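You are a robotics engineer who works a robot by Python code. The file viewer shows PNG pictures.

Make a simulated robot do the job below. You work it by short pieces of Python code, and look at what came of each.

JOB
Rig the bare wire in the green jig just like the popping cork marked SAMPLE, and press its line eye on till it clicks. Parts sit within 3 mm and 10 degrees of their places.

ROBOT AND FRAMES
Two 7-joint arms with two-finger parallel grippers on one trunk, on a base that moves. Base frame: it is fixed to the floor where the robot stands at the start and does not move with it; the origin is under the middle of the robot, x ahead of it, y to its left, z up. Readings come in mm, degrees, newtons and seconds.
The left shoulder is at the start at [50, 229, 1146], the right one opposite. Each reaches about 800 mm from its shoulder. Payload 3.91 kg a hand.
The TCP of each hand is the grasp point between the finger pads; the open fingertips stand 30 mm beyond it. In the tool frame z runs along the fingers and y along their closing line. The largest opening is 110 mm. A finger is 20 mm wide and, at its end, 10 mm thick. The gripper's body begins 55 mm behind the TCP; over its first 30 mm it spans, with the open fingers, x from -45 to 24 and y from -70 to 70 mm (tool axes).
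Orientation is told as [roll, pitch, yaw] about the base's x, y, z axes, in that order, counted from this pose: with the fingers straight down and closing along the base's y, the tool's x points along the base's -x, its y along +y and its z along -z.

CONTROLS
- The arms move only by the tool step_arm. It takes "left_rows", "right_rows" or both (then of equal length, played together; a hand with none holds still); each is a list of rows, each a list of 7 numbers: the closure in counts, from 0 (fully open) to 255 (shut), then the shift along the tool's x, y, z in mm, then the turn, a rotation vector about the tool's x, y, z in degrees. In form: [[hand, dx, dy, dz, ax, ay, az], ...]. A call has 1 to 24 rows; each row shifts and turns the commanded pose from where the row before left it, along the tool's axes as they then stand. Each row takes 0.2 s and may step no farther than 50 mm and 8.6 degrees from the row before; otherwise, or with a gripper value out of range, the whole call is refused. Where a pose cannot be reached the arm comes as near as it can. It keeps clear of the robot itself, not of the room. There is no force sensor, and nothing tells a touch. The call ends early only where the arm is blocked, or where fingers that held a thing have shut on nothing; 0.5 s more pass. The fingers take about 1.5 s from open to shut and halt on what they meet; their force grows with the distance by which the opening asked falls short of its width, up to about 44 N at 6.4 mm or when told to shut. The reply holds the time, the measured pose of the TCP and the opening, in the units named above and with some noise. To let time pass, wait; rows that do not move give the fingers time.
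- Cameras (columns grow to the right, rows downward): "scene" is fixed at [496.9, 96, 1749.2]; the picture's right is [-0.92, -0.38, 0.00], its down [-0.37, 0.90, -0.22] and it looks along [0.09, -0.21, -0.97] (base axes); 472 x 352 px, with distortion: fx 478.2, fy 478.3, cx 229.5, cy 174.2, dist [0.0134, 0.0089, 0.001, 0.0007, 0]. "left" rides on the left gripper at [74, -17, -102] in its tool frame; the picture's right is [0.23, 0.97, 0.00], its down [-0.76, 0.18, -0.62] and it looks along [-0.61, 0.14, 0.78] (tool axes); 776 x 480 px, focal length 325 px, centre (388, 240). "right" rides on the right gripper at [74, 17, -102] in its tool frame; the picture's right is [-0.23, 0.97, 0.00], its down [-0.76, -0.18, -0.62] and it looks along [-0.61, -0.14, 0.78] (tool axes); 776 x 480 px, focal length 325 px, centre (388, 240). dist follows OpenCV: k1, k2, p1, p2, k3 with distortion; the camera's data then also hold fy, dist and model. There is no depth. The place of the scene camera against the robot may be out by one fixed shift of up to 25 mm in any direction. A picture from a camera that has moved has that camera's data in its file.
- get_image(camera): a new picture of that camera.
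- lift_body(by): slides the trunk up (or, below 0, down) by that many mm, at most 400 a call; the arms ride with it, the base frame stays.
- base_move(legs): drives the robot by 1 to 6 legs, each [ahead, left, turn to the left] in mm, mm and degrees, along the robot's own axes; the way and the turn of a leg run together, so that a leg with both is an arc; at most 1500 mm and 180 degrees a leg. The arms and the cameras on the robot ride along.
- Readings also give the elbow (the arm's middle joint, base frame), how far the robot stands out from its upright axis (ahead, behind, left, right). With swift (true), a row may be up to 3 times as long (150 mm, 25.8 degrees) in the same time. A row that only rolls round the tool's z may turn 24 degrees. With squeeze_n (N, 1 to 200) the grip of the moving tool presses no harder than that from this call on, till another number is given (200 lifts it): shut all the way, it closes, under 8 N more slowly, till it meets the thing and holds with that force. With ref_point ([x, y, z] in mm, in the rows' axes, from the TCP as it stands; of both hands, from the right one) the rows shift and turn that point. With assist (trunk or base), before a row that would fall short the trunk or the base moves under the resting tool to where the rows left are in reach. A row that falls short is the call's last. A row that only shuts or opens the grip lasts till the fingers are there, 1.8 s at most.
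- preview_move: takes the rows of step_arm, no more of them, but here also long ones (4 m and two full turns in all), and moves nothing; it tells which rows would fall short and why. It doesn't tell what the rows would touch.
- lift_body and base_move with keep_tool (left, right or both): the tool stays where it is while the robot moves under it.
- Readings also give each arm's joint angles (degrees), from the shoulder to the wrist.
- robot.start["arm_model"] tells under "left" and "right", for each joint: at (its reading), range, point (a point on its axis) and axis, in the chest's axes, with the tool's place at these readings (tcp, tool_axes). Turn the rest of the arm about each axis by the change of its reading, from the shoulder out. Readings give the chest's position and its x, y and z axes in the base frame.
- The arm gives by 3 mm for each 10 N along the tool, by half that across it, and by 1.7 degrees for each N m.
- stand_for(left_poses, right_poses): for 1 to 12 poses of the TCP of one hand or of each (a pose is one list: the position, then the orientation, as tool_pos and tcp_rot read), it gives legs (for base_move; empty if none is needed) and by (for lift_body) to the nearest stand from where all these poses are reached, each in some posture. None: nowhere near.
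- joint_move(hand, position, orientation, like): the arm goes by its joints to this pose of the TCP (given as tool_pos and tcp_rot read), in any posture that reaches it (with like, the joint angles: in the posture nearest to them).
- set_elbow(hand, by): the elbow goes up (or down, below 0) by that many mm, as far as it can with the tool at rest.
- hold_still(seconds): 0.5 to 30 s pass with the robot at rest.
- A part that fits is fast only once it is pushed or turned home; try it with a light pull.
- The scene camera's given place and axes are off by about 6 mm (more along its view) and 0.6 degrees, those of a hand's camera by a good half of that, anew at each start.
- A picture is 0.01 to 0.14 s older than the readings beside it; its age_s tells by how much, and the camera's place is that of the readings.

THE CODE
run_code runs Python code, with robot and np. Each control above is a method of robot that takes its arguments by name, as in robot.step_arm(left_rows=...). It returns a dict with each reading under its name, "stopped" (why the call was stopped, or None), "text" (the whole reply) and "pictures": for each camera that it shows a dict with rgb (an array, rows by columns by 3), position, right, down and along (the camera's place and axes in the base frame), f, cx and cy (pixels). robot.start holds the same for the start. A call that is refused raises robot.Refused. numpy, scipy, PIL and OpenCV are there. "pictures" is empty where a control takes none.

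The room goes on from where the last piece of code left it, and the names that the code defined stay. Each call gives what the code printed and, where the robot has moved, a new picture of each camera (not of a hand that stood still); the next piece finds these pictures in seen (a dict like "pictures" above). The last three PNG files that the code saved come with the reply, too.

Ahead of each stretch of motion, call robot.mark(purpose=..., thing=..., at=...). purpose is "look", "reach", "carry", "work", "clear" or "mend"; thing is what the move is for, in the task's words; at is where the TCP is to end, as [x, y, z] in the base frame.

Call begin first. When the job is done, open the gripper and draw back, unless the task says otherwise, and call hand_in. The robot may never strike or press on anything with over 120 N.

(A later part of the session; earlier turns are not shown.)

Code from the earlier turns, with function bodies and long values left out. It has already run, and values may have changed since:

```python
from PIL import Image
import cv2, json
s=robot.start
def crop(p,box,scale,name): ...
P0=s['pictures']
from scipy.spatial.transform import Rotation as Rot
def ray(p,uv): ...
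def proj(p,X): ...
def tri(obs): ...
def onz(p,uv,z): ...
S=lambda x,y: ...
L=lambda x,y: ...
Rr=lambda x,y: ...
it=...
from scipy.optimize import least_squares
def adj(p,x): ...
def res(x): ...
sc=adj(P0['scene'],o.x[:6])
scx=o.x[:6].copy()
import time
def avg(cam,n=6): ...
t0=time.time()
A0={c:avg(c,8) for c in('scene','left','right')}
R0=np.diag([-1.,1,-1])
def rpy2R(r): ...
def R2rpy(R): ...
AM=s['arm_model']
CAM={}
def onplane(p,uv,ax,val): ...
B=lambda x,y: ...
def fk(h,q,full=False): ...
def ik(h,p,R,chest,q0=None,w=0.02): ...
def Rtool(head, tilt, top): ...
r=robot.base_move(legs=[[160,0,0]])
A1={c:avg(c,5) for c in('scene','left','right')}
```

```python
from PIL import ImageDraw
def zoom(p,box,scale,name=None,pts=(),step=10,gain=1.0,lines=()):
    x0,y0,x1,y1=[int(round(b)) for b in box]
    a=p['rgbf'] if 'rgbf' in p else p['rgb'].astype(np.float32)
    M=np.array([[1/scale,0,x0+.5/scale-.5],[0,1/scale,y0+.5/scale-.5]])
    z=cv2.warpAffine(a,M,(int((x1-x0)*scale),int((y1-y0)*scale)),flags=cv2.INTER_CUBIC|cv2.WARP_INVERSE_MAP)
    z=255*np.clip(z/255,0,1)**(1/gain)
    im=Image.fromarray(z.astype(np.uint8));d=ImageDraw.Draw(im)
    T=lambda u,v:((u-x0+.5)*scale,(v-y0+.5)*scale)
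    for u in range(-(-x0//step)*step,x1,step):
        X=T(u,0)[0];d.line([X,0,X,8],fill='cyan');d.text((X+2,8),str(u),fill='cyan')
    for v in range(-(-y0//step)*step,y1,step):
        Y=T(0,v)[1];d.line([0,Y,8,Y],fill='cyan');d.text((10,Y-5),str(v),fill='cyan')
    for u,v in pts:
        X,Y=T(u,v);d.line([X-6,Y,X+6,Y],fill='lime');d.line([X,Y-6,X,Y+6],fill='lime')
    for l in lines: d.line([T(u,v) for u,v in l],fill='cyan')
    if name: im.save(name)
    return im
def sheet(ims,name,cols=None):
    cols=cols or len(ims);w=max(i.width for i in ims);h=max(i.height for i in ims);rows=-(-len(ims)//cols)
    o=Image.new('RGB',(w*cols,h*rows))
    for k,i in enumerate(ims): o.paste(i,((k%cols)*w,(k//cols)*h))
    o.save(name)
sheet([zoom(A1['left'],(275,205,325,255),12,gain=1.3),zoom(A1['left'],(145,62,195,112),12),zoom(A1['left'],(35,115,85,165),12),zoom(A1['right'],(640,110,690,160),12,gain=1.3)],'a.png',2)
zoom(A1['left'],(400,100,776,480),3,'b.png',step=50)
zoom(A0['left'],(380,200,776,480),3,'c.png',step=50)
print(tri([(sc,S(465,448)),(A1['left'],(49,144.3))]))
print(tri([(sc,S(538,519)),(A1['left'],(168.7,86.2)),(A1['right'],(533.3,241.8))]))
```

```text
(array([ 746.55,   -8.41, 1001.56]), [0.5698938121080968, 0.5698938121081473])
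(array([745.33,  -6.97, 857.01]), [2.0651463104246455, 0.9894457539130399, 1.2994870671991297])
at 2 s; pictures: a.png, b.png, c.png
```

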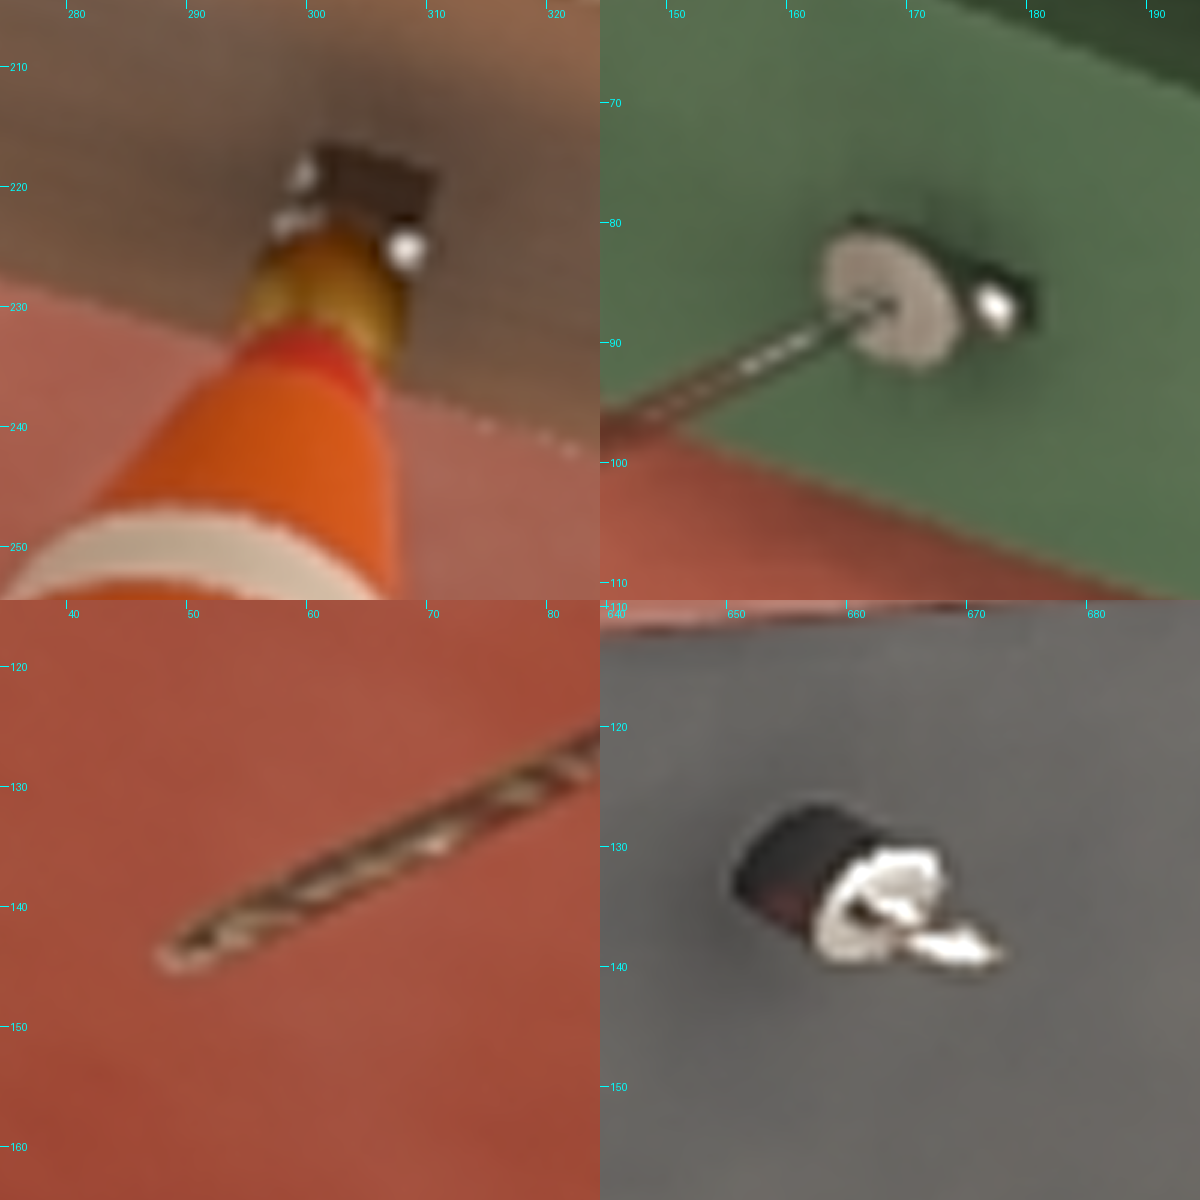

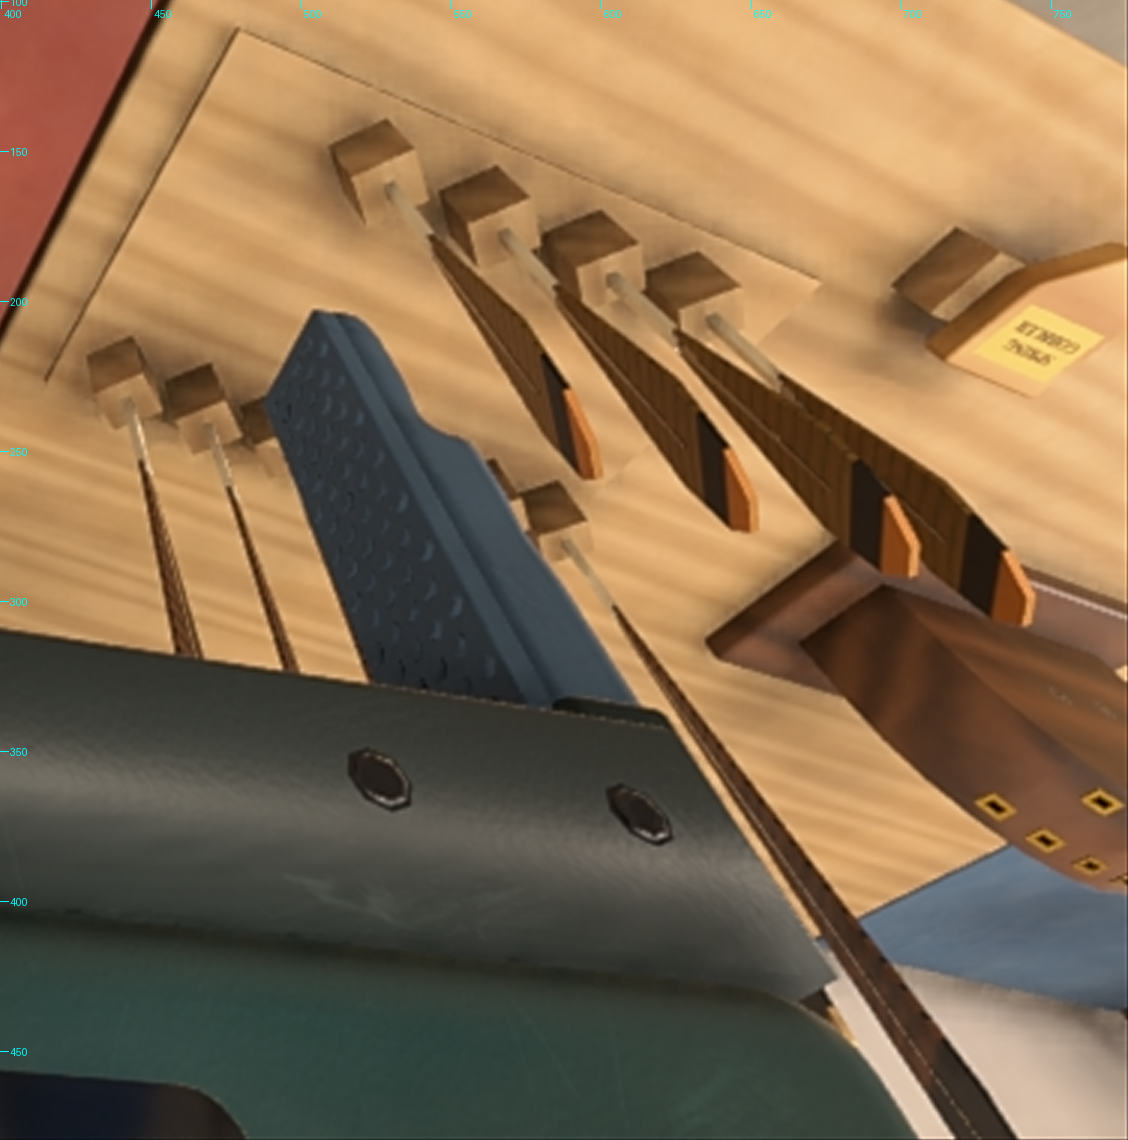

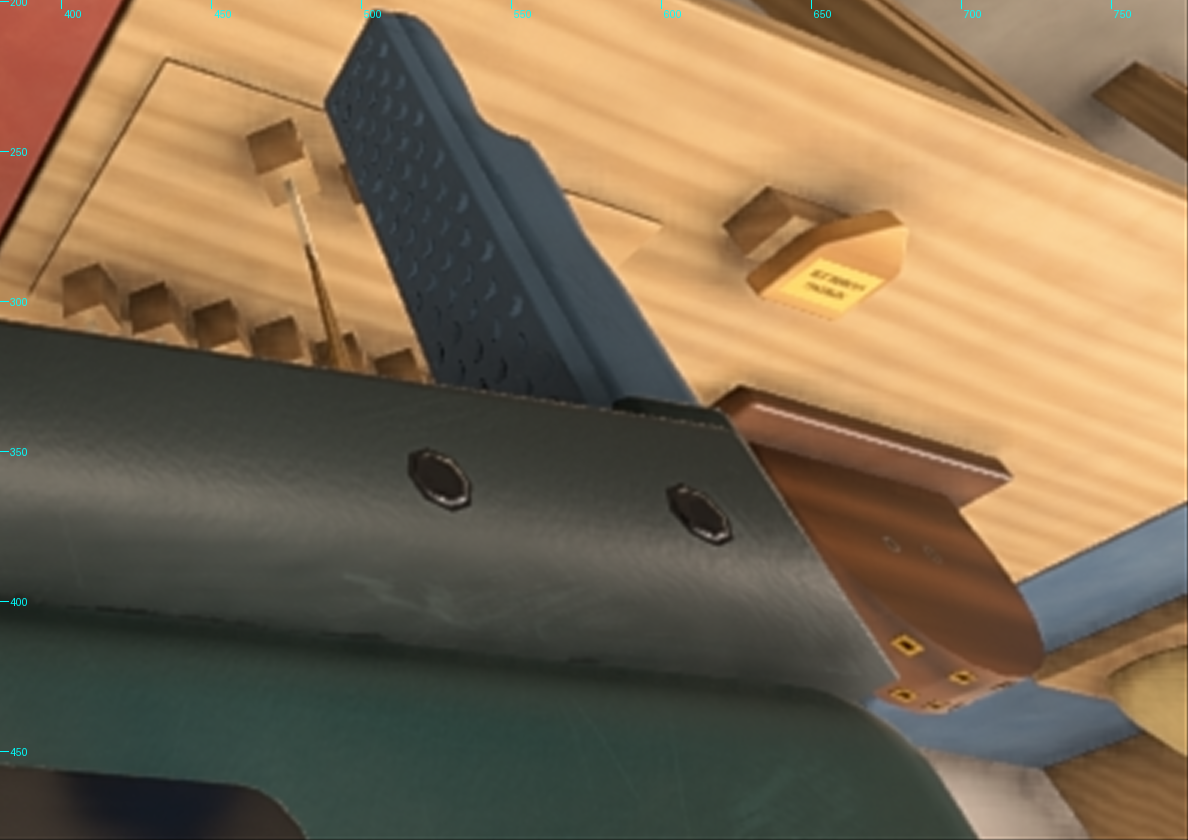

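```python
def onvert(p,uv,xy):
    o,d=ray(p,uv);t=(np.array(xy[:2])-o[:2])@d[:2]/(d[:2]@d[:2]);return o+t*d
fb=tri([(A1['left'],(530,162)),(A0['left'],(476,259.5))]);print(fb,onvert(A1['left'],(596,258),fb[0]))
for b,t in(((567,177),(646,276)),((603,191),(699,291)),((636,205),(738,308)),((443,233),(463,318)),((588,280),(727,479))):
    X=onz(A1['left'],b,fb[0][2]);print(X,onvert(A1['left'],t,X))
sb=onz(A1['left'],(305,219),864);print('sample',sb)
sg=tri([(sc,(22/7-.5,150+535/7-.5)),(A1['left'],(281,296))]);print(sg)
def camat(h,p,R):
    c=dict(CAM[h]);c['position']=p+R@c['position']
    for k in('right','down','along'): c[k]=R@c[k]
    return c
def handpose(h,pic):
    c=CAM[h];Rc=np.array([c[k] for k in('right','down','along')]).T;Rw=np.array([pic[k] for k in('right','down','along')]).T
    u,_,vt=np.linalg.svd(Rw@Rc.T);R=u@vt
    return pic['position']-R@c['position'],R
chest=np.array([157.4,-.3,1146.5])
ims=[]
for cp,head,tilt in(((715,285,1020),-70,55),((690,280,1030),-58,53),((735,270,1020),-80,55),((730,260,1020),-88,55)):
    R=Rtool(head,tilt,False);p=np.array(cp)-R@CAM['left']['position']
    c=camat('left',p,R);c['rgb']=A1['left']['rgb']
    q,e=ik('left',p,R,chest);print(cp,head,'tcp',p,np.round(q),round(e,1),[np.round(x+chest).tolist() for x in fk('left',q,True)[2][3:6]], 'tips',p+R@[0,65,30],p+R@[0,-65,30])
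    ims.append(zoom(c,(0,0,776,480),1,step=100,lines=[proj(c,[(746,-8,857),(746,-8,1001)]),proj(c,[(746,-8,1010),(746,-8,1080)]),proj(c,[(875,139,865),(875,139,1040)])]))
sheet(ims,'a.png',2)
```

```text
(array([736.03, 384.51, 856.12]), [0.3966582762082369, 0.3966582762082682]) [ 740.1   381.88 1019.02]
[743.51 437.44 856.12] [ 748.76  434.58 1017.99]
[750.44 491.28 856.12] [ 753.36  489.93 1018.6 ]
[758.69 544.82 856.12] [ 764.32  542.44 1018.06]
[857.12 321.28 856.12] [856.43 322.52 998.34]
[892.14 566.83 856.12] [ 888.77  569.25 1110.51]
sample [870.68 138.77 864.  ]
(array([879.69, 139.88, 986.17]), [0.19976372431806547, 0.1997637243180162])
(715, 285, 1020) -70 tcp [ 773.59  172.62 1021.76] [ 117.   32. -147.   71. -164.  -46.  -95.] 0.6 [[454.0, 384.0, 1254.0], [546.0, 372.0, 1222.0], [720.0, 319.0, 1130.0]] tips [ 843.07  171.76 1004.55] [ 720.91  127.3  1004.55]
(690, 280, 1030) -58 tcp [ 770.66  182.27 1027.37] [ 115.   47. -129.   99.  -90.   13. -172.] 59.8 [[414.0, 445.0, 1231.0], [494.0, 396.0, 1201.0], [633.0, 266.0, 1127.0]] tips [ 838.48  196.4  1009.32] [ 728.24  127.51 1009.32]
(735, 270, 1020) -80 tcp [ 773.18  149.15 1021.76] [ 114.   26. -147.   62. -162.  -57.  -99.] 0.0 [[473.0, 356.0, 1245.0], [567.0, 347.0, 1217.0], [746.0, 302.0, 1131.0]] tips [ 841.46  136.24 1004.55] [ 713.44  113.67 1004.55]
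(730, 260, 1020) -88 tcp [ 750.99  135.02 1021.76] [ 114.   25. -147.   63. -163.  -62. -103.] 0.0 [[475.0, 351.0, 1247.0], [568.0, 340.0, 1218.0], [746.0, 291.0, 1131.0]] tips [ 816.81  112.72 1004.55] [ 686.89  108.19 1004.55]
at 2 s; pictures: a.png
```

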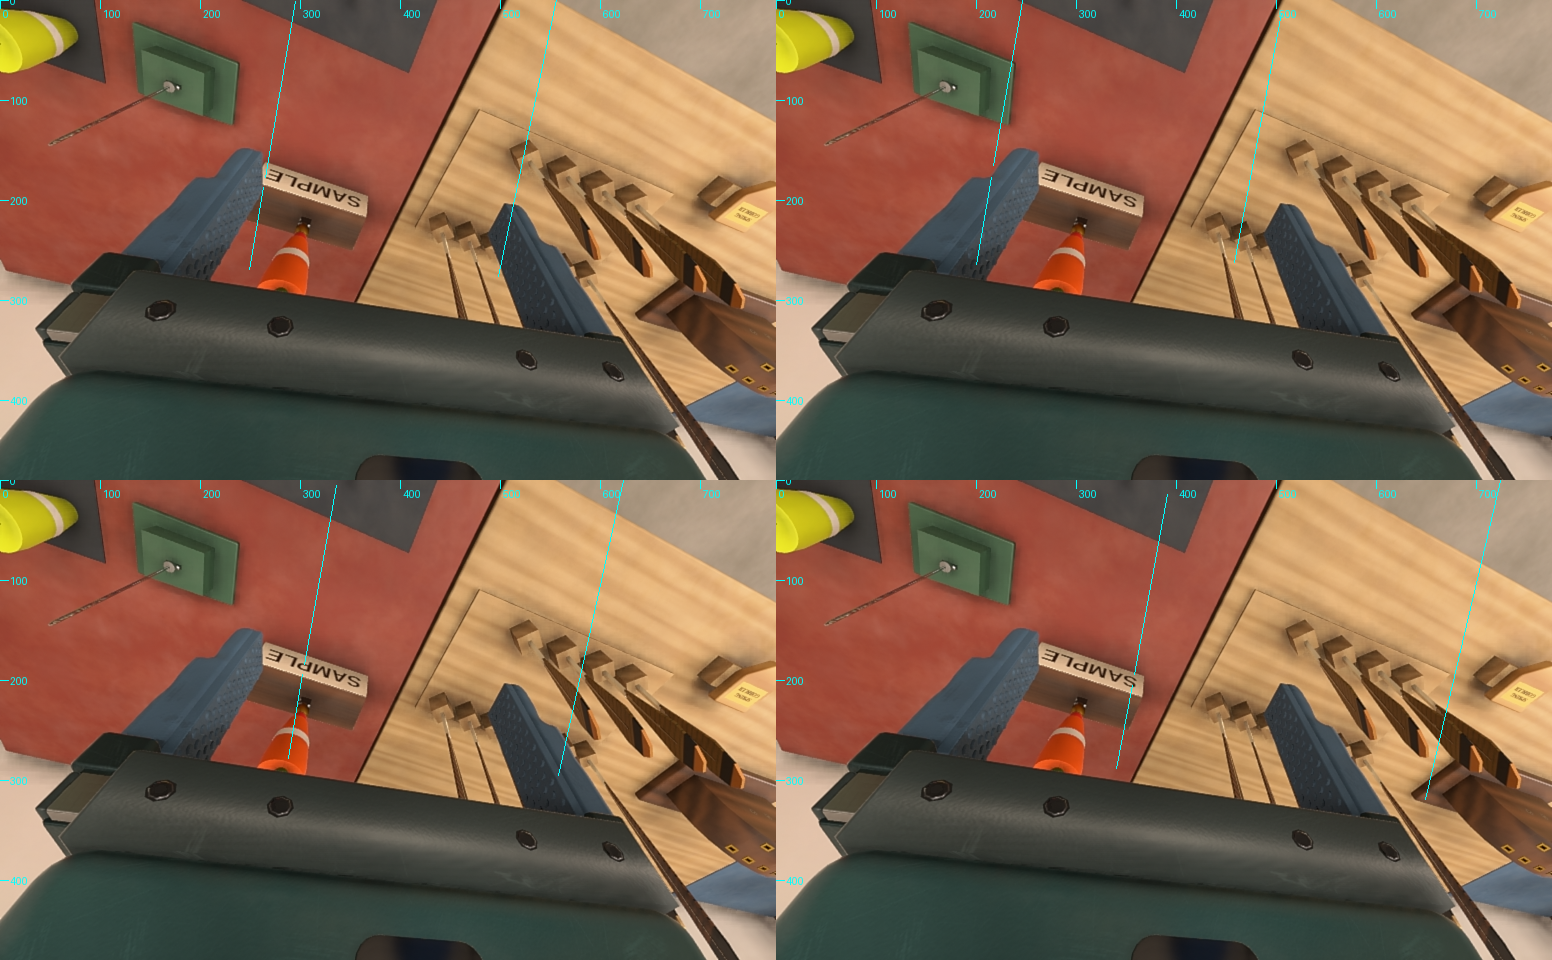

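```python
from scipy.optimize import minimize, differential_evolution
mask=np.zeros((480,776),np.uint8)
for poly in ([(125,255),(190,180),(215,176),(238,149),(263,152),(262,192),(212,282)],[(504,203),(520,206),(542,243),(556,246),(612,336),(522,330),(488,234)],[(0,480),(0,440),(62,375),(35,328),(103,253),(160,258),(160,273),(622,335),(680,425),(672,435),(708,480)]):
    cv2.fillPoly(mask,[np.array(poly)],1)
mask[0,:]=mask[-1,:]=1;mask[:,0]=mask[:,-1]=1
mk=np.pad(mask,300,constant_values=1)
SD=cv2.distanceTransform(1-mk,cv2.DIST_L2,5)-cv2.distanceTransform(mk,cv2.DIST_L2,5)
def vis(c,X):
    uv=proj(c,X)+300;return SD[np.clip(uv[:,1],0,1079).astype(int),np.clip(uv[:,0],0,1375).astype(int)]
def spheres(h,p,R,w=110):
    Ls=[(0,sy*(w/2+7),z,12) for sy in(-1,1) for z in(22,0,-22,-44)]
    Ls+=[(x,y,z,22) for x in(-27,8) for y in(-54,-18,18,54) for z in(-72,-100,-125)]
    Ls+=[(83,-17 if h=='left' else 17,-114,35),(0,0,-190,55)]
    Ls=np.array(Ls,float);return np.c_[p+Ls[:,:3]@R.T,Ls[:,3]]
def gap(A,B): return (np.linalg.norm(A[:,None,:3]-B[None,:,:3],axis=2)-A[:,None,3]-B[None,:,3]).min()
OB=np.array([(x,y,z,22) for x,y in((738,383),(745,436),(857,321),(877,139),(752,490)) for z in(900,940,975,1005)],float)
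RW=Rtool(25,30,True);GP=np.array([-4,0,25.])
WK=np.vstack([spheres('right',np.array(X)-RW@GP,RW,40) for X in((627,156,822),(627,156,850),(620,82,822),(620,82,900),(746,-8,880),(746,-8,920),(746,-8,960),(746,-8,1000),(746,-8,1040),(746,-8,1080))])
pL,RL=handpose('left',A1['left'])
qL=np.array(AM['left']['at'])
wp=np.array([(746,-8,z) for z in(960,980,1000,1015,1030)],float);wp2=np.array([(746,-8,z) for z in(855,880,910,1050,1070)],float)
sp=np.array([(877,139,z) for z in(880,900,985,1005,1025)],float)
lo,hi=np.array(AM['left']['range']).T
def cost(q,show=False):
    p,R,pts=fk('left',q,True);p=p+chest;c=camat('left',p,R);Sp=spheres('left',p,R)
    g1=gap(Sp,OB);g2=gap(Sp,WK);v1=vis(c,wp);v2=vis(c,wp2);v3=vis(c,sp)
    d=np.linalg.norm(c['position']-[746,-8,1001]);ang=np.degrees(Rot.from_matrix(R@RL.T).magnitude())
    if (wp[0]-c['position'])@c['along']<50: return 1e5
    J=3*max(0,45-g1)+3*max(0,35-g2)+2*np.maximum(0,12-v1).sum()+.3*np.clip(6-v2,0,60).sum()+.5*np.clip(14-v3,0,60).sum()+.2*d+.5*abs(c['position'][2]-1010)+.2*ang+.3*abs(q[2]+100)
    if show: print(np.round(q),'tcp',p,R2rpy(R),'cam',c['position'],'gaps',g1,g2,v1,v2,v3,d,ang,J);return p,R,c
    return J
ims=[];sols=[]
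for seed in(0,1):
    o=differential_evolution(cost,[(80,125),(0,60),(-115,-85),(25,120),(-140,-10),(25,105),(-166,-60)],seed=seed,maxiter=90,popsize=12,polish=False)
    p,R,c=cost(o.x,True);c['rgb']=A1['left']['rgb'];sols.append((p,R))
    ims.append(zoom(c,(0,0,776,480),1,step=100,lines=[proj(c,[(746,-8,857),(746,-8,1001)]),proj(c,[(746,-8,1010),(746,-8,1080)]),proj(c,[(875,139,865),(875,139,1030)])]))
sheet(ims,'a.png',2)
```

```text
[ 103.   50. -101.   98. -112.   52. -162.] tcp [ 766.74  219.41 1050.23] [ 24.69 -39.44 -48.66] cam [ 650.01  264.79 1069.67] gaps 52.340800760342816 36.02992773328478 [14. 15. 16. 17. 18.] [ 8.    9.   11.   19.   19.58] [63.   85.   73.   79.56 68.  ] 297.2316969570743 59.761023234666055 101.621004807972
[ 100.   42.  -95.   89.  -91.   62. -158.] tcp [ 751.78  172.27 1031.04] [ -2.66 -30.1  -25.29] cam [ 642.7   210.67 1082.92] gaps 86.13781999865228 35.53085052637256 [93.39 87.19 80.98 69.53 54.99] [ 4. 26. 56. 46. 24.] [110.92 102.46  62.59  38.    13.39] 255.34165490169795 39.796631459505264 97.75887647277689
at 2 s; pictures: a.png
```

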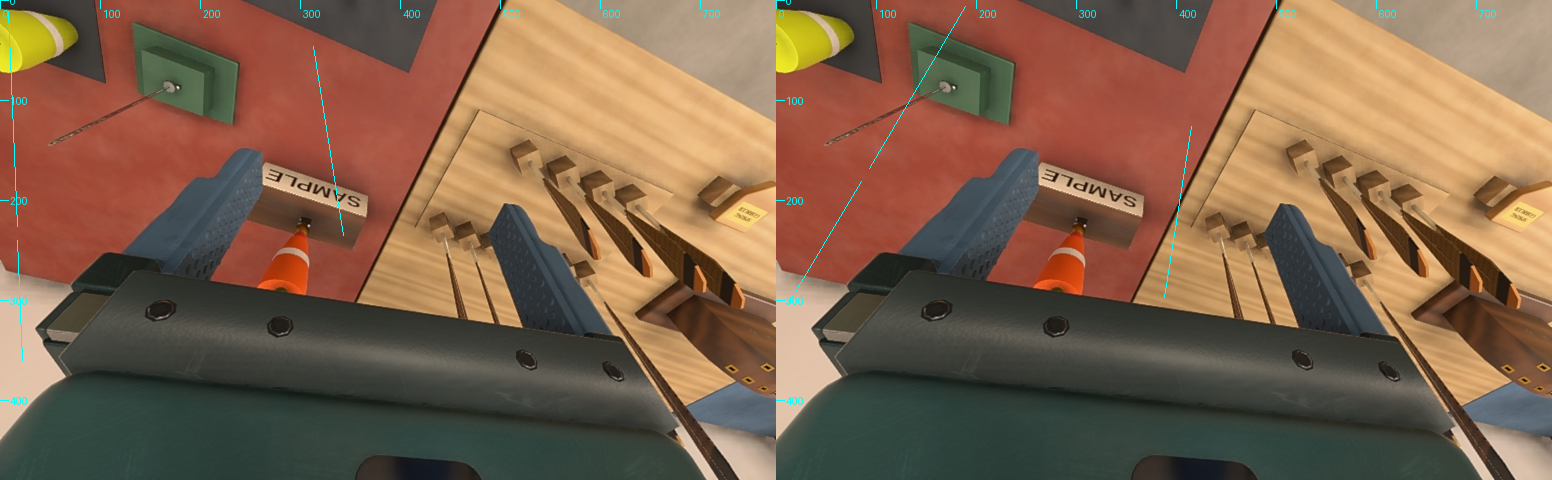

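```python
from scipy.spatial.transform import Slerp
def cost2(q):
    p,R=fk('left',q);c=camat('left',p+chest,R)
    return cost(q)+.5*abs(c['position'][2]-1030)+.3*np.maximum(0,35-vis(c,wp)).sum()
o=differential_evolution(cost2,[(90,115),(25,60),(-108,-88),(65,110),(-130,-70),(35,85),(-162,-130)],seed=1,maxiter=90,popsize=12,polish=False)
pO,RO,c=cost(o.x,True)
def mkrows(p0,R0_,way,grip,dmax=35,amax=8.0,ease=True):
    """way: list of (p,R); smooth path by straight legs; grip: counts or list for each leg"""
    rows=[];p,R=np.array(p0,float),R0_
    for i,(p1,R1) in enumerate(way):
        p1=np.array(p1,float);g=grip[i] if hasattr(grip,'__len__') else grip
        dm=dmax[i] if hasattr(dmax,'__len__') else dmax
        rv=Rot.from_matrix(R.T@R1).as_rotvec()
        n=int(max(1,np.ceil(np.linalg.norm(p1-p)/dm),np.ceil(np.degrees(np.linalg.norm(rv))/amax)))
        dp=(p1-p)/n
        for k in range(n):
            rows.append([g]+list(map(float,R.T@dp))+list(map(float,np.degrees(rv/n))))
            p=p+dp;R=R@Rot.from_rotvec(rv/n).as_matrix()
    return rows
rowsL=mkrows(pL,RL,[(pO,RO)],0,amax=7)
print(len(rowsL),robot.preview_move(left_rows=rowsL)['text'])
pR,RR=handpose('right',A1['right'])
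print(Rot.from_matrix(RR.T@RW).as_rotvec(degrees=True))
```

```text
[ 101.   45. -100.   88.  -84.   54. -162.] tcp [ 755.81  179.06 1023.72] [ -9.22 -32.89 -22.21] cam [ 646.73  223.52 1070.51] gaps 80.32530686206059 34.94553080296542 [93.   97.38 93.8  81.   65.  ] [-16.   8.  37.  43.  19.] [104.35  97.48  61.    36.    11.2 ] 261.3214946898029 42.09930353271001 99.1750063328729
7 every row is in reach
[-40.32   8.82 150.27]
at 2 s; pictures: scene
```

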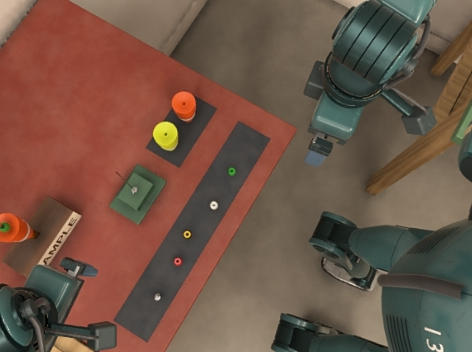

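```python
def torows(p,R,poses,grips):
    rows=[]
    for (p1,R1),g in zip(poses,grips):
        rows.append([int(round(g))]+[float(v) for v in R.T@(p1-p)]+[float(v) for v in Rot.from_matrix(R.T@R1).as_rotvec(degrees=True)])
        p,R=p1,R1
    return rows
def prof(n):
    w=np.minimum(1,np.minimum(np.arange(1,n+1)/2.0,np.arange(n,0,-1)/2.5));return np.cumsum(w)/w.sum()
def curve(pts,rad=25):
    pts=[np.array(p,float) for p in pts];out=[pts[0]]
    for a,b,c in zip(pts,pts[1:],pts[2:]):
        la,lc=np.linalg.norm(a-b),np.linalg.norm(c-b)
        u=b+(a-b)*min(rad/la,.5);v=b+(c-b)*min(rad/lc,.5)
        out+=[(1-t)**2*u+2*t*(1-t)*b+t*t*v for t in np.linspace(0,1,12)]
    out.append(pts[-1]);out=np.array(out)
    return out,np.r_[0,np.cumsum(np.linalg.norm(np.diff(out,axis=0),axis=1))]
def path(p,R,pts,R1=None,v=35,n=None,rad=25,a=8.3):
    R1=R if R1 is None else R1
    C,sl=curve([p]+list(pts),rad);rv=Rot.from_matrix(R.T@R1).as_rotvec()
    if n is None:
        n=1
        while np.diff(np.r_[0,prof(n)]).max()*max(sl[-1]/v,np.degrees(np.linalg.norm(rv))/a)>1: n+=1
    return [(np.array([np.interp(u*sl[-1],sl,C[:,k]) for k in range(3)]),R@Rot.from_rotvec(rv*u).as_matrix()) for u in prof(n)]
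cnt=lambda w:255*(1-w/110)
pO,RO=np.array([762,188,1030.]),rpy2R([1,-33,-28.5])
q,e=ik('left',pO,RO,chest);cost(q,True)
pre=np.array([622,28,822+45.])-RW@GP
PR=path(pR,RR,[pre],RW);n=len(PR)
PL=path(pL,RL,[pO],RO,n=10);PL+=[PL[-1]]*(n-10)
rowsR=torows(pR,RR,PR,[cnt(42)]*n);rowsL=torows(pL,RL,PL,[0]*n)
pv=robot.preview_move(left_rows=rowsL,right_rows=rowsR)['text'];print(n,pv)
def show(r,hs=('right',)):
    print('stopped',r['stopped'],'t',r['t'],'chest',r['chest position'])
    for h in hs: print(h,r[h+'_tool_pos'],r[h+'_tcp_rot'],r[h+'_width'],r[h+'_joint angles'])
V={0:A0,1:A1}
def snap(n=4):
    k=max(V)+1;V[k]={c:avg(c,n) for c in('scene','left','right')}
    for h in('left','right'):
        p,R=handpose(h,V[k][h]);V[k][h]['hp']=(p,R);print('view',k,h,p,R2rpy(R))
    return V[k]
if pv.startswith('every row'):
    robot.mark(purpose='reach',thing='brass bead (left camera turned to the SAMPLE and the wire)',at=[float(x) for x in pre])
    r=robot.step_arm(left_rows=rowsL,right_rows=rowsR);show(r,('left','right'))
    CMD={'left':PL[-1],'right':PR[-1]};print(pre,R2rpy(RW))
    A=snap()
```

```text
[  99.   44.  -95.   89.  -95.   60. -161.] tcp [ 762.  188. 1030.] [  1.  -33.  -28.5] cam [ 650.42  227.65 1075.18] gaps 66.48851633091085 35.63472385106559 [82. 68. 53. 41. 28.] [-11.  15.  48.  10. -11.] [121.   127.56  72.79  48.2   23.  ] 264.9000651328846 43.303028405673416 105.9984623377807
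21 every row is in reach
stopped None t 6.4 chest [157.9, -0.1, 1146.2]
left [763.0, 187.2, 1030.8] [1.0, -32.8, -28.2] 109.6 [97.4, 44.0, -92.6, 88.3, -95.5, 61.6, -161.1]
right [614.2, 23.5, 892.2] [0.0, 30.2, -154.9] 41.7 [98.2, 14.7, -115.3, 107.2, -122.2, 56.8, 81.9]
[613.81  24.18 890.65] [   0.   30. -155.]
view 2 left [ 763.71  188.16 1030.33] [  1.03 -32.66 -28.43]
view 2 right [614.63  22.16 890.54] [   0.03   30.13 -154.92]
at 6 s; pictures: scene, right, left
```

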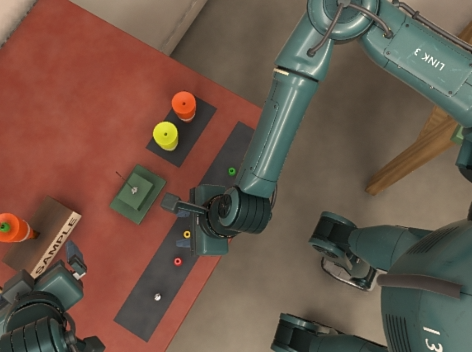

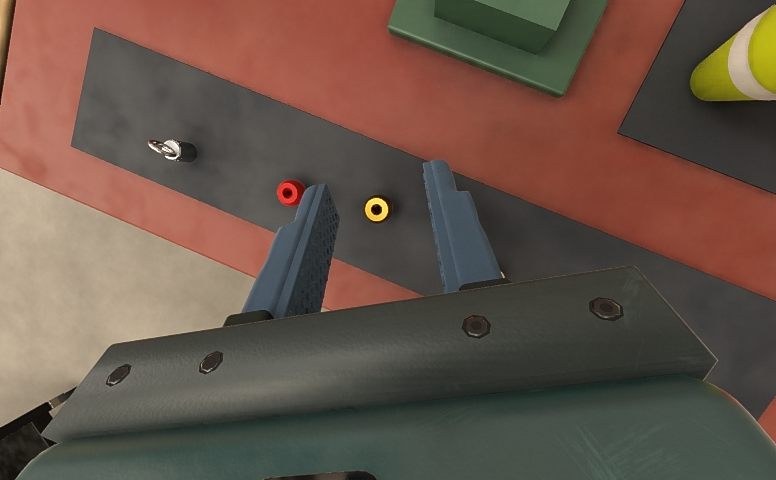

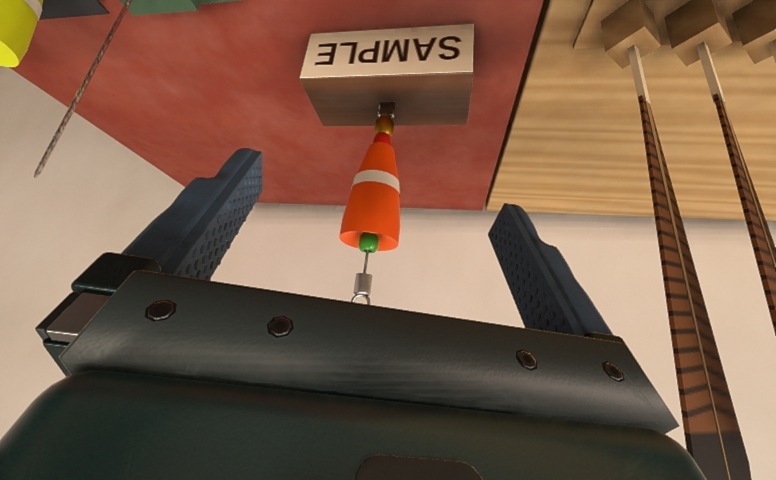

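```python
A=V[2]
sheet([zoom(A['left'],(330,90,420,310),5.5,gain=1.2),zoom(A['left'],(20,0,140,200),6)],'a.png')
sheet([zoom(A['right'],(140,125,200,175),10),zoom(A['right'],(260,168,320,218),10),zoom(A['right'],(347,184,407,234),10),zoom(A['left'],(20,150,60,183),15)],'b.png',2)
```

```text
at 6 s; pictures: a.png, b.png
```

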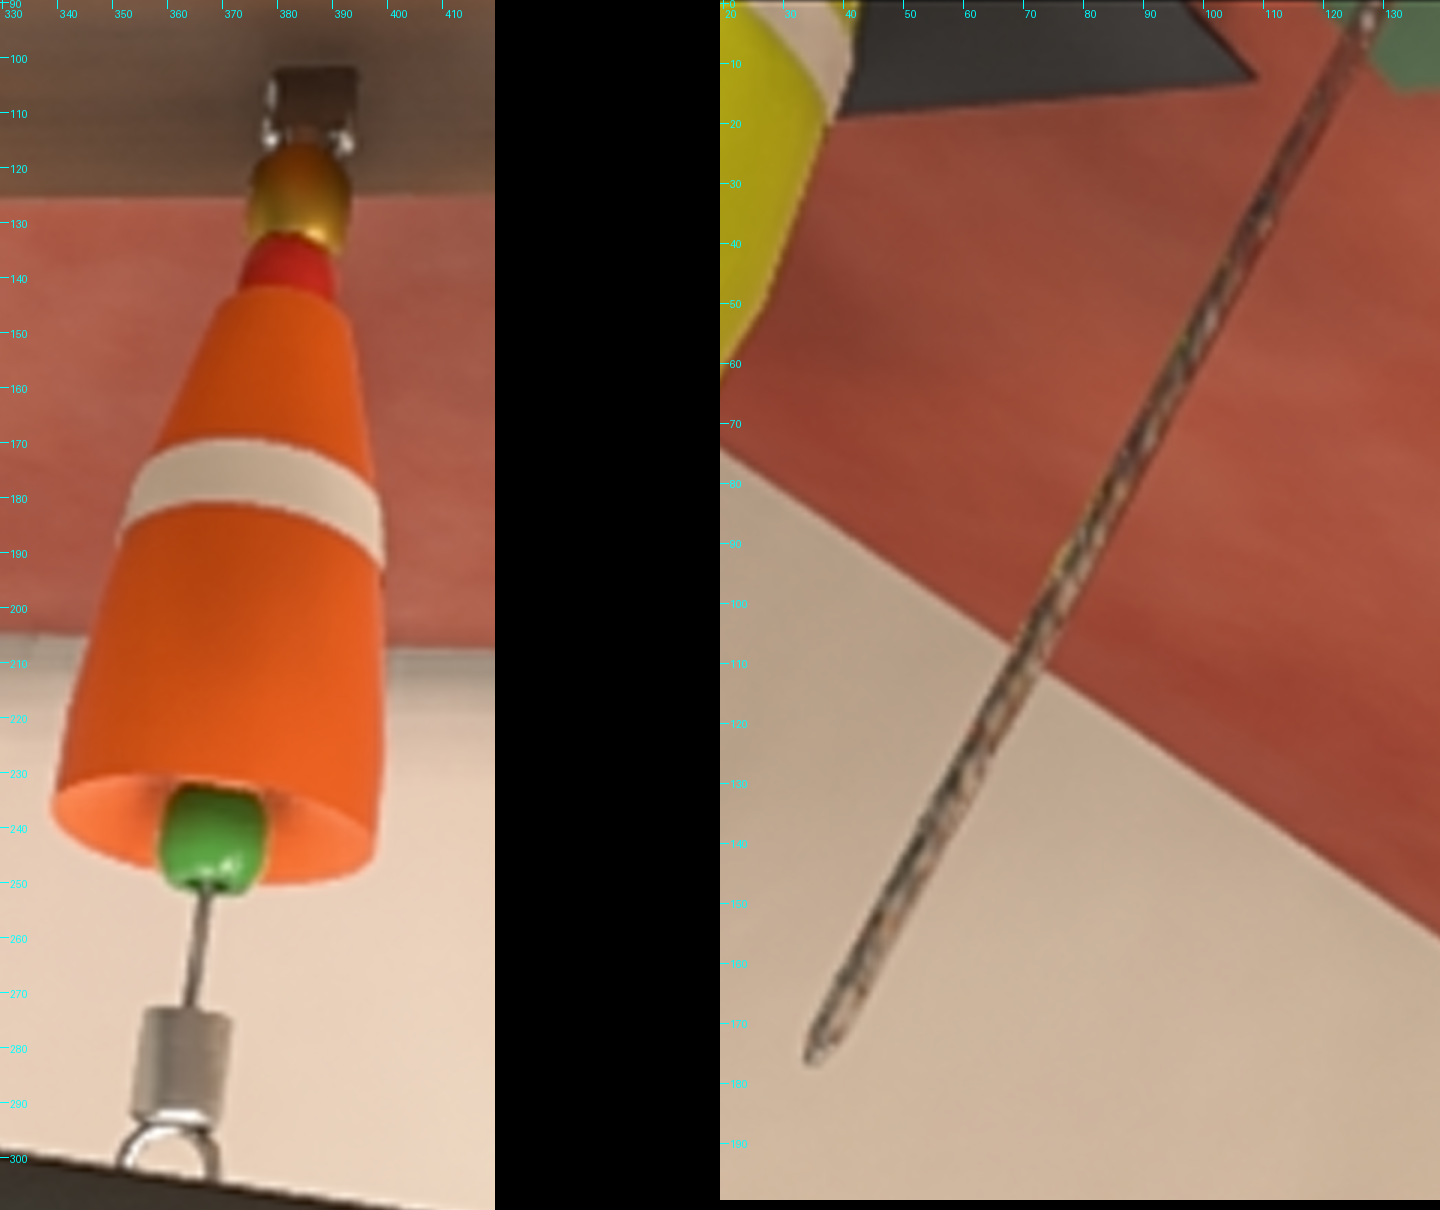

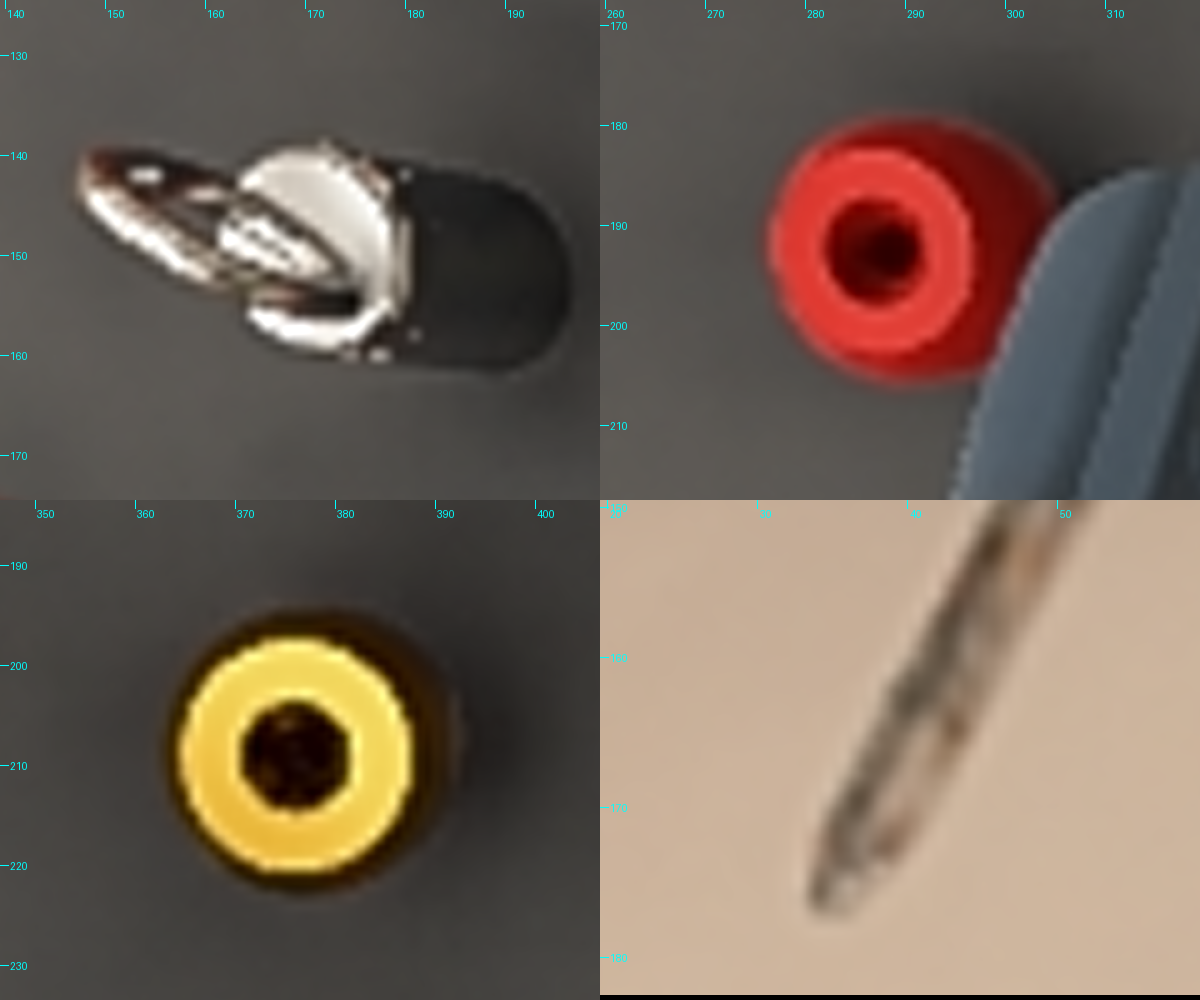

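```python
from scipy.ndimage import map_coordinates
for k in V:
    for h in('left','right'): V[k][h]['hp']=handpose(h,V[k][h])
def samp(p,uv): 
    uv=np.asarray(uv);return np.stack([map_coordinates(p['rgbf'][...,c],[uv[...,1],uv[...,0]],order=1,mode='nearest') for c in range(3)],-1)
CAL={'scene':scx.copy(),'left':np.zeros(6),'right':np.zeros(6)}
def tcam(h,cal=None): return adj(CAM[h],(cal or CAL)[h])
def cam(k,h,cal=None):
    cal=cal or CAL;p=V[k][h]
    if h=='scene': return adj(p,cal[h])
    c=adj(CAM[h],cal[h]);pp,R=p['hp'];q=dict(p);q['position']=pp+R@c['position']
    for n in('right','down','along'): q[n]=R@c[n]
    return q
def rect(m,yaw,z):
    c,s_=np.cos(np.radians(yaw)),np.sin(np.radians(yaw))
    return np.array([(m[0]+c*a*m[2]-s_*b*m[3],m[1]+s_*a*m[2]+c*b*m[3],z) for a,b in((-1,-1),(1,-1),(1,1),(-1,1))])
G=np.array([617.3,5.7,37.3,229,724.6,-167.7,40.5,73.3,-8.2,814.6])
def rects(G): return [rect(G[:4],G[8],G[9]),rect(G[4:8],G[8],G[9])]
def edges(k,h,W=7):
    c=cam(k,h);out=[];ts=np.arange(-W,W+.01,.25)
    for mi,Q in enumerate(rects(G)):
        for e in range(4):
            a,b=Q[e],Q[(e+1)%4];n=int(np.linalg.norm(b-a)/7);pts=[]
            for t in np.linspace(0,1,n+2)[1:-1]:
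                X=a+(b-a)*t
                if (X-c['position'])@c['along']<40: continue
                uv=proj(c,X)
                if not(W<uv[0]<c['rgb'].shape[1]-W and W<uv[1]<c['rgb'].shape[0]-W): continue
                d=proj(c,X+(b-a)*.001)-uv;d/=np.linalg.norm(d);nn=np.array([-d[1],d[0]])
                if nn@(proj(c,X+(X-Q.mean(0))*.01)-uv)<0: nn=-nn
                col=samp(c,uv+ts[:,None]*nn);i_,o_=col[:6].mean(0),col[-6:].mean(0)
                if not(o_[0]>1.7*o_[1] and o_[0]<2.7*o_[1] and o_[2]>.6*o_[1] and .9*i_[1]<i_[0]<1.25*i_[1] and i_[2]<1.12*i_[1] and i_[0]<o_[0]-30): continue
                f=(col[:,0]-i_[0])/(o_[0]-i_[0]);ix=np.where((f[:-1]<.5)&(f[1:]>=.5))[0]
                if len(ix)!=1: continue
                j=ix[0];pts.append(uv+nn*(ts[j]+.25*(.5-f[j])/(f[j+1]-f[j])))
            if len(pts)>2: out.append((k,h,mi,e,np.array(pts)))
    return out
def ringc(p,uv,r0,r1,ch=0,sign=1,n=36):
    ts=np.arange(r0,r1,.1);uv=np.array(uv,float)
    for _ in range(3):
        P=[]
        for a in np.linspace(0,2*np.pi,n,endpoint=False):
            d=np.array([np.cos(a),np.sin(a)]);f=map_coordinates(p['rgbf'][...,ch],(uv+ts[:,None]*d)[:,::-1].T,order=1)*sign
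            g=np.convolve(np.gradient(f),np.hanning(15),'same');P.append(uv+d*ts[np.argmax(g)])
        el=cv2.fitEllipse(np.array(P,np.float32));uv=np.array(el[0])
    return uv,np.array(el[1])
OBS={'brass':[],'red':[],'green':[],'white':[],'yel':[],'cork':[],'tip':[]}
B1=lambda x,y:(x/3+300-.5,y/3+40-.5)
for nm in('brass','red','green','white','yel'):
    for h,uv in zip(('scene','left','right'),it[nm]):
        if uv is not None: OBS[nm].append((0,h,np.array(uv)))
for nm,uv in(('brass',B1(781,343)),('red',B1(906,305)),('green',B1(436,350)),('yel',B1(480,664)),('cork',B1(336,679))): OBS[nm].append((1,'right',np.array(uv)))
OBS['cork'].append((0,'scene',np.array(S(735,174))))
for nm,uv in(('brass',(376,209)),('red',(287,192.5))):
    c_,ax=ringc(V[2]['right'],uv,2,8);print(nm,c_,ax);OBS[nm].append((2,'right',c_))
OBS['tip']=[(0,'scene',np.array([115.5,171.2])),(1,'left',np.array([48,144.6])),(2,'left',np.array([34.6,176.5]))]
def BA(ED,verbose=True):
    global G,PT
    names=list(OBS)
    X0=np.array([tri([(cam(k,h),uv) for k,h,uv in OBS[n]])[0] for n in names])
    def f(x,rep=False):
        cal={'scene':x[:6],'left':x[6:12],'right':x[12:18]};g=x[18:28];X=x[28:].reshape(-1,3);Q=rects(g);cc={}
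        def C(k,h):
            if (k,h) not in cc: cc[k,h]=cam(k,h,cal)
            return cc[k,h]
        r=[x[:3]/15,x[3:6]/.6,x[6:9]/3,x[9:12]/.35,x[12:15]/3,x[15:18]/.35]
        for k,h,mi,e,P in ED:
            c=C(k,h);a,b=Q[mi][e],Q[mi][(e+1)%4];nrm=np.cross(a-c['position'],b-c['position'])
            l=np.array([nrm@c['right'],nrm@c['down'],nrm@c['along']]);l/=np.linalg.norm(l[:2])
            if h=='scene': xy=cv2.undistortPoints(P[:,None,:],np.array([[c['f'],0,c['cx']],[0,c['fy'],c['cy']],[0,0,1]]),c['dist'])[:,0]
            else: xy=(P-[c['cx'],c['cy']])/c['f']
            d=(xy@l[:2]+l[2])*c['f'];r.append(d/.2/np.sqrt(max(1,len(P)/4)))
            if rep and abs(d.mean())>.25: print('edge',k,h,mi,e,len(P),round(d.mean(),2),round(d.std(),2))
        for n,Xn in zip(names,X):
            es=[proj(C(k,h),Xn)-uv for k,h,uv in OBS[n]];r+=[e/.35 for e in es]
            if rep: print(n,Xn,[(k,h[0],np.round(e,1).tolist()) for (k,h,_),e in zip(OBS[n],es)])
        return np.concatenate(r)
    o=least_squares(f,np.r_[CAL['scene'],CAL['left'],CAL['right'],G,X0.ravel()],loss='soft_l1')
    x=o.x;CAL.update(scene=x[:6],left=x[6:12],right=x[12:18]);G=x[18:28];PT=dict(zip(names,x[28:].reshape(-1,3)))
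    if verbose:
        f(x,True);sd=np.sqrt(np.diag(np.linalg.inv(o.jac.T@o.jac)));print(CAL,G,o.cost);print('sd',sd[6:18],sd[27],sd[28:].reshape(-1,3)[names.index('tip')])
VW=[(0,'scene'),(0,'left'),(0,'right'),(1,'left'),(1,'right'),(2,'left'),(2,'right')]
for W in(9,5,4):
    ED=sum([edges(k,h,W) for k,h in VW],[]);BA(ED,W==4)
print(len(ED))
sheet([zoom(V[2]['right'],(295,175,355,235),10),zoom(V[2]['right'],(410,150,470,210),10),zoom(V[1]['right'],(225,190,285,250),10),zoom(V[1]['right'],(490,135,550,195),10)],'a.png',2)
```

```text
brass [376.04 209.15] [10.92 11.16]
red [286.75 192.59] [ 9.15 10.8 ]
edge 1 right 1 2 8 -0.33 0.12
brass [615.86  30.53 836.33] [(0, 's', [0.4, -0.0]), (0, 'l', [-0.1, 0.1]), (1, 'r', [-0.7, 0.0]), (2, 'r', [-0.2, -0.1])]
red [611.85  82.75 832.82] [(0, 's', [0.4, 0.1]), (0, 'l', [-0.0, -0.0]), (1, 'r', [-0.1, 0.1]), (2, 'r', [-0.1, -0.1])]
green [ 587.35 -114.11  834.35] [(0, 's', [0.1, 0.2]), (0, 'l', [0.1, 0.0]), (0, 'r', [0.0, 0.3]), (1, 'r', [-0.2, -0.1])]
white [592.23 -39.85 834.13] [(0, 's', [0.4, 0.0]), (0, 'l', [0.2, -0.0]), (0, 'r', [-0.1, 0.7])]
yel [ 720.45 -116.84  893.75] [(0, 's', [0.4, 0.3]), (0, 'l', [0.0, 0.2]), (1, 'r', [-0.2, 0.1])]
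cork [ 715.11 -184.38  893.8 ] [(1, 'r', [0.0, -0.0]), (0, 's', [0.0, -0.0])]
tip [ 738.93   -4.7  1005.38] [(0, 's', [-0.3, -0.7]), (1, 'l', [0.2, -0.1]), (2, 'l', [-0.1, 0.0])]
{'scene': array([ 12.28, -10.66, -18.06,  -0.06,   0.18,   0.52]), 'left': array([ 1.36, -3.5 ,  0.21, -0.27,  0.75, -0.27]), 'right': array([-5.39,  5.18,  2.37,  0.32,  0.5 , -0.33])} [ 610.62    8.49   37.43  224.12  715.33 -159.18   39.97   72.44   -7.79
  819.44] 53.43362743155271
sd [0.56 0.61 0.63 0.07 0.08 0.04 0.3  0.48 0.33 0.07 0.05 0.04] 0.30481796608393263 [0.29 0.58 0.59]
38
at 6 s; pictures: a.png
```

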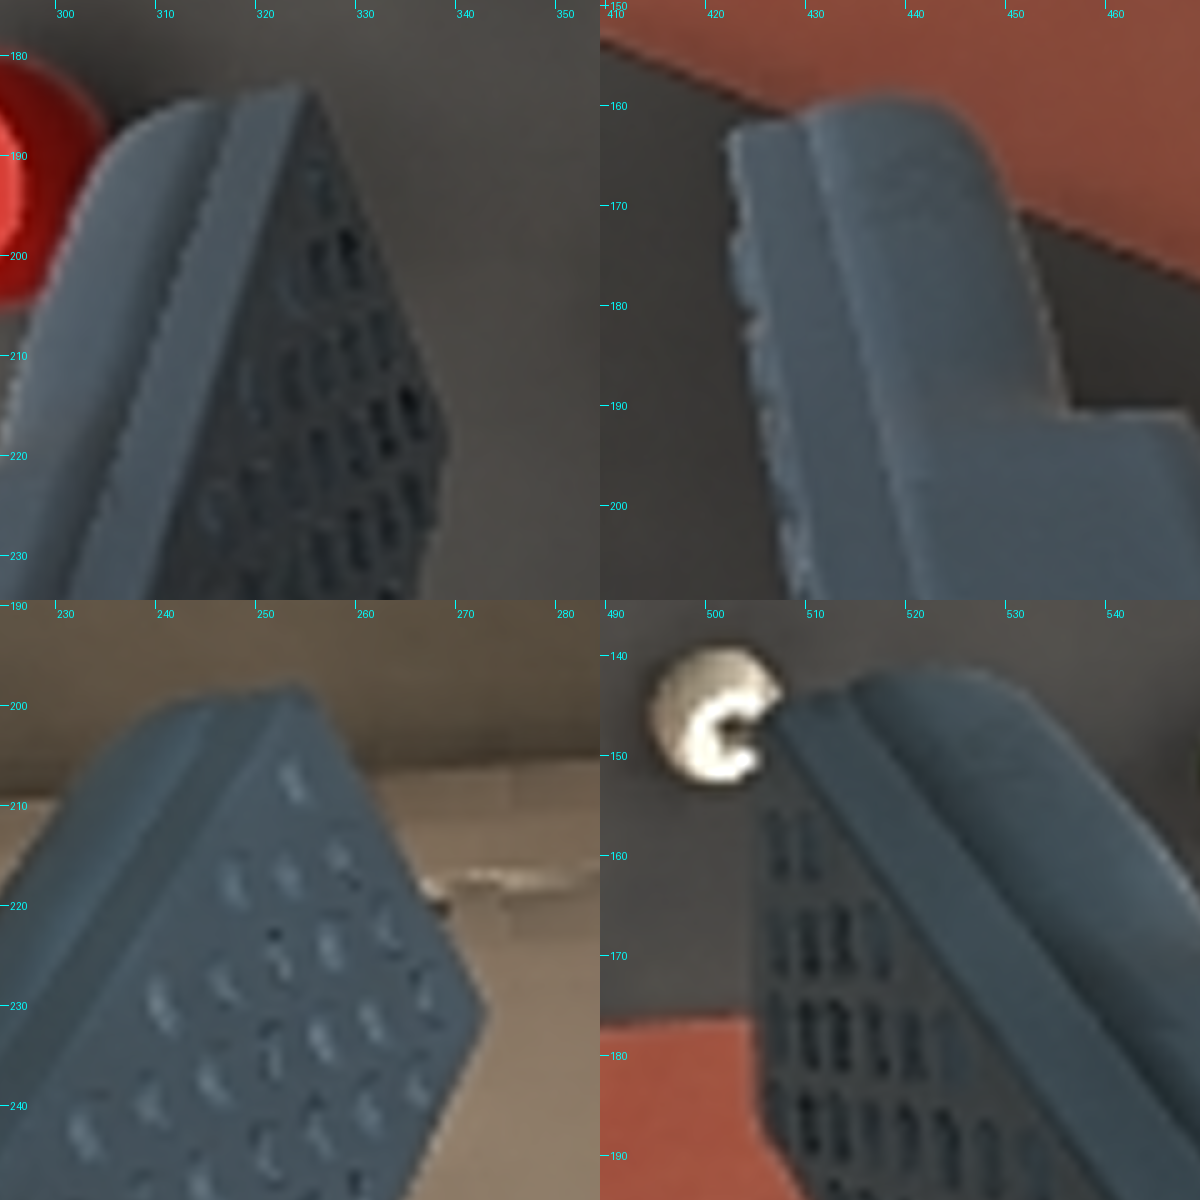

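```python
FO={'right':[((254.5,197.8),1,-55.1),((505.5,145),1,55.1),((325.3,183),1,-20.85),((422.3,162.3),1,20.85),((273.5,230.8),-1,-55.1),((505,186.5),-1,55.1),((339.4,218.3),-1,-20.85)],
'left':[(B(1012,210),1,54.8),(B(972,283),-1,54.8),(B(405,82),1,-54.8),(B(403,177),-1,-54.8)]}
for h in FO:
    for uv,sx,y in FO[h]: print(h,sx,y,onplane(tcam(h),uv,1,y),onplane(tcam(h),uv,2,30),onplane(CAM[h],uv,2,30))
```

```text
right 1 -55.1 [  8.01 -55.1   27.51] [  6.83 -56.6   30.  ] [ 10.36 -62.9   30.  ]
right 1 55.1 [ 9.54 55.1  25.25] [ 7.31 56.37 30.  ] [ 9.88 52.39 30.  ]
right 1 -20.85 [  8.6  -20.85  26.47] [  6.93 -22.04  30.  ] [ 10.17 -27.75  30.  ]
right 1 20.85 [  624.69    20.85 -1279.64] [ 7.25 21.78 30.  ] [10.12 16.97 30.  ]
right -1 -55.1 [-11.47 -55.1   28.07] [-12.68 -56.26  30.  ] [ -9.63 -62.77  30.  ]
right -1 55.1 [-10.08  55.1   26.39] [-12.33  56.06  30.  ] [-10.33  52.    30.  ]
right -1 -20.85 [-10.8  -20.85  27.07] [-12.63 -21.83  30.  ] [ -9.91 -27.71  30.  ]
left 1 54.8 [ 7.38 54.8  32.89] [ 8.83 53.19 30.  ] [ 5.04 56.16 30.  ]
left -1 54.8 [-11.01  54.8   33.25] [-8.94 53.   30.  ] [-12.98  56.01  30.  ]
left 1 -54.8 [ 15.01 -54.8   17.28] [  8.62 -58.51  30.  ] [  5.08 -56.32  30.  ]
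left -1 -54.8 [ -1.28 -54.8   16.17] [-10.21 -58.87  30.  ] [-14.09 -56.85  30.  ]
at 6 s; pictures: none, as the robot has not moved
```

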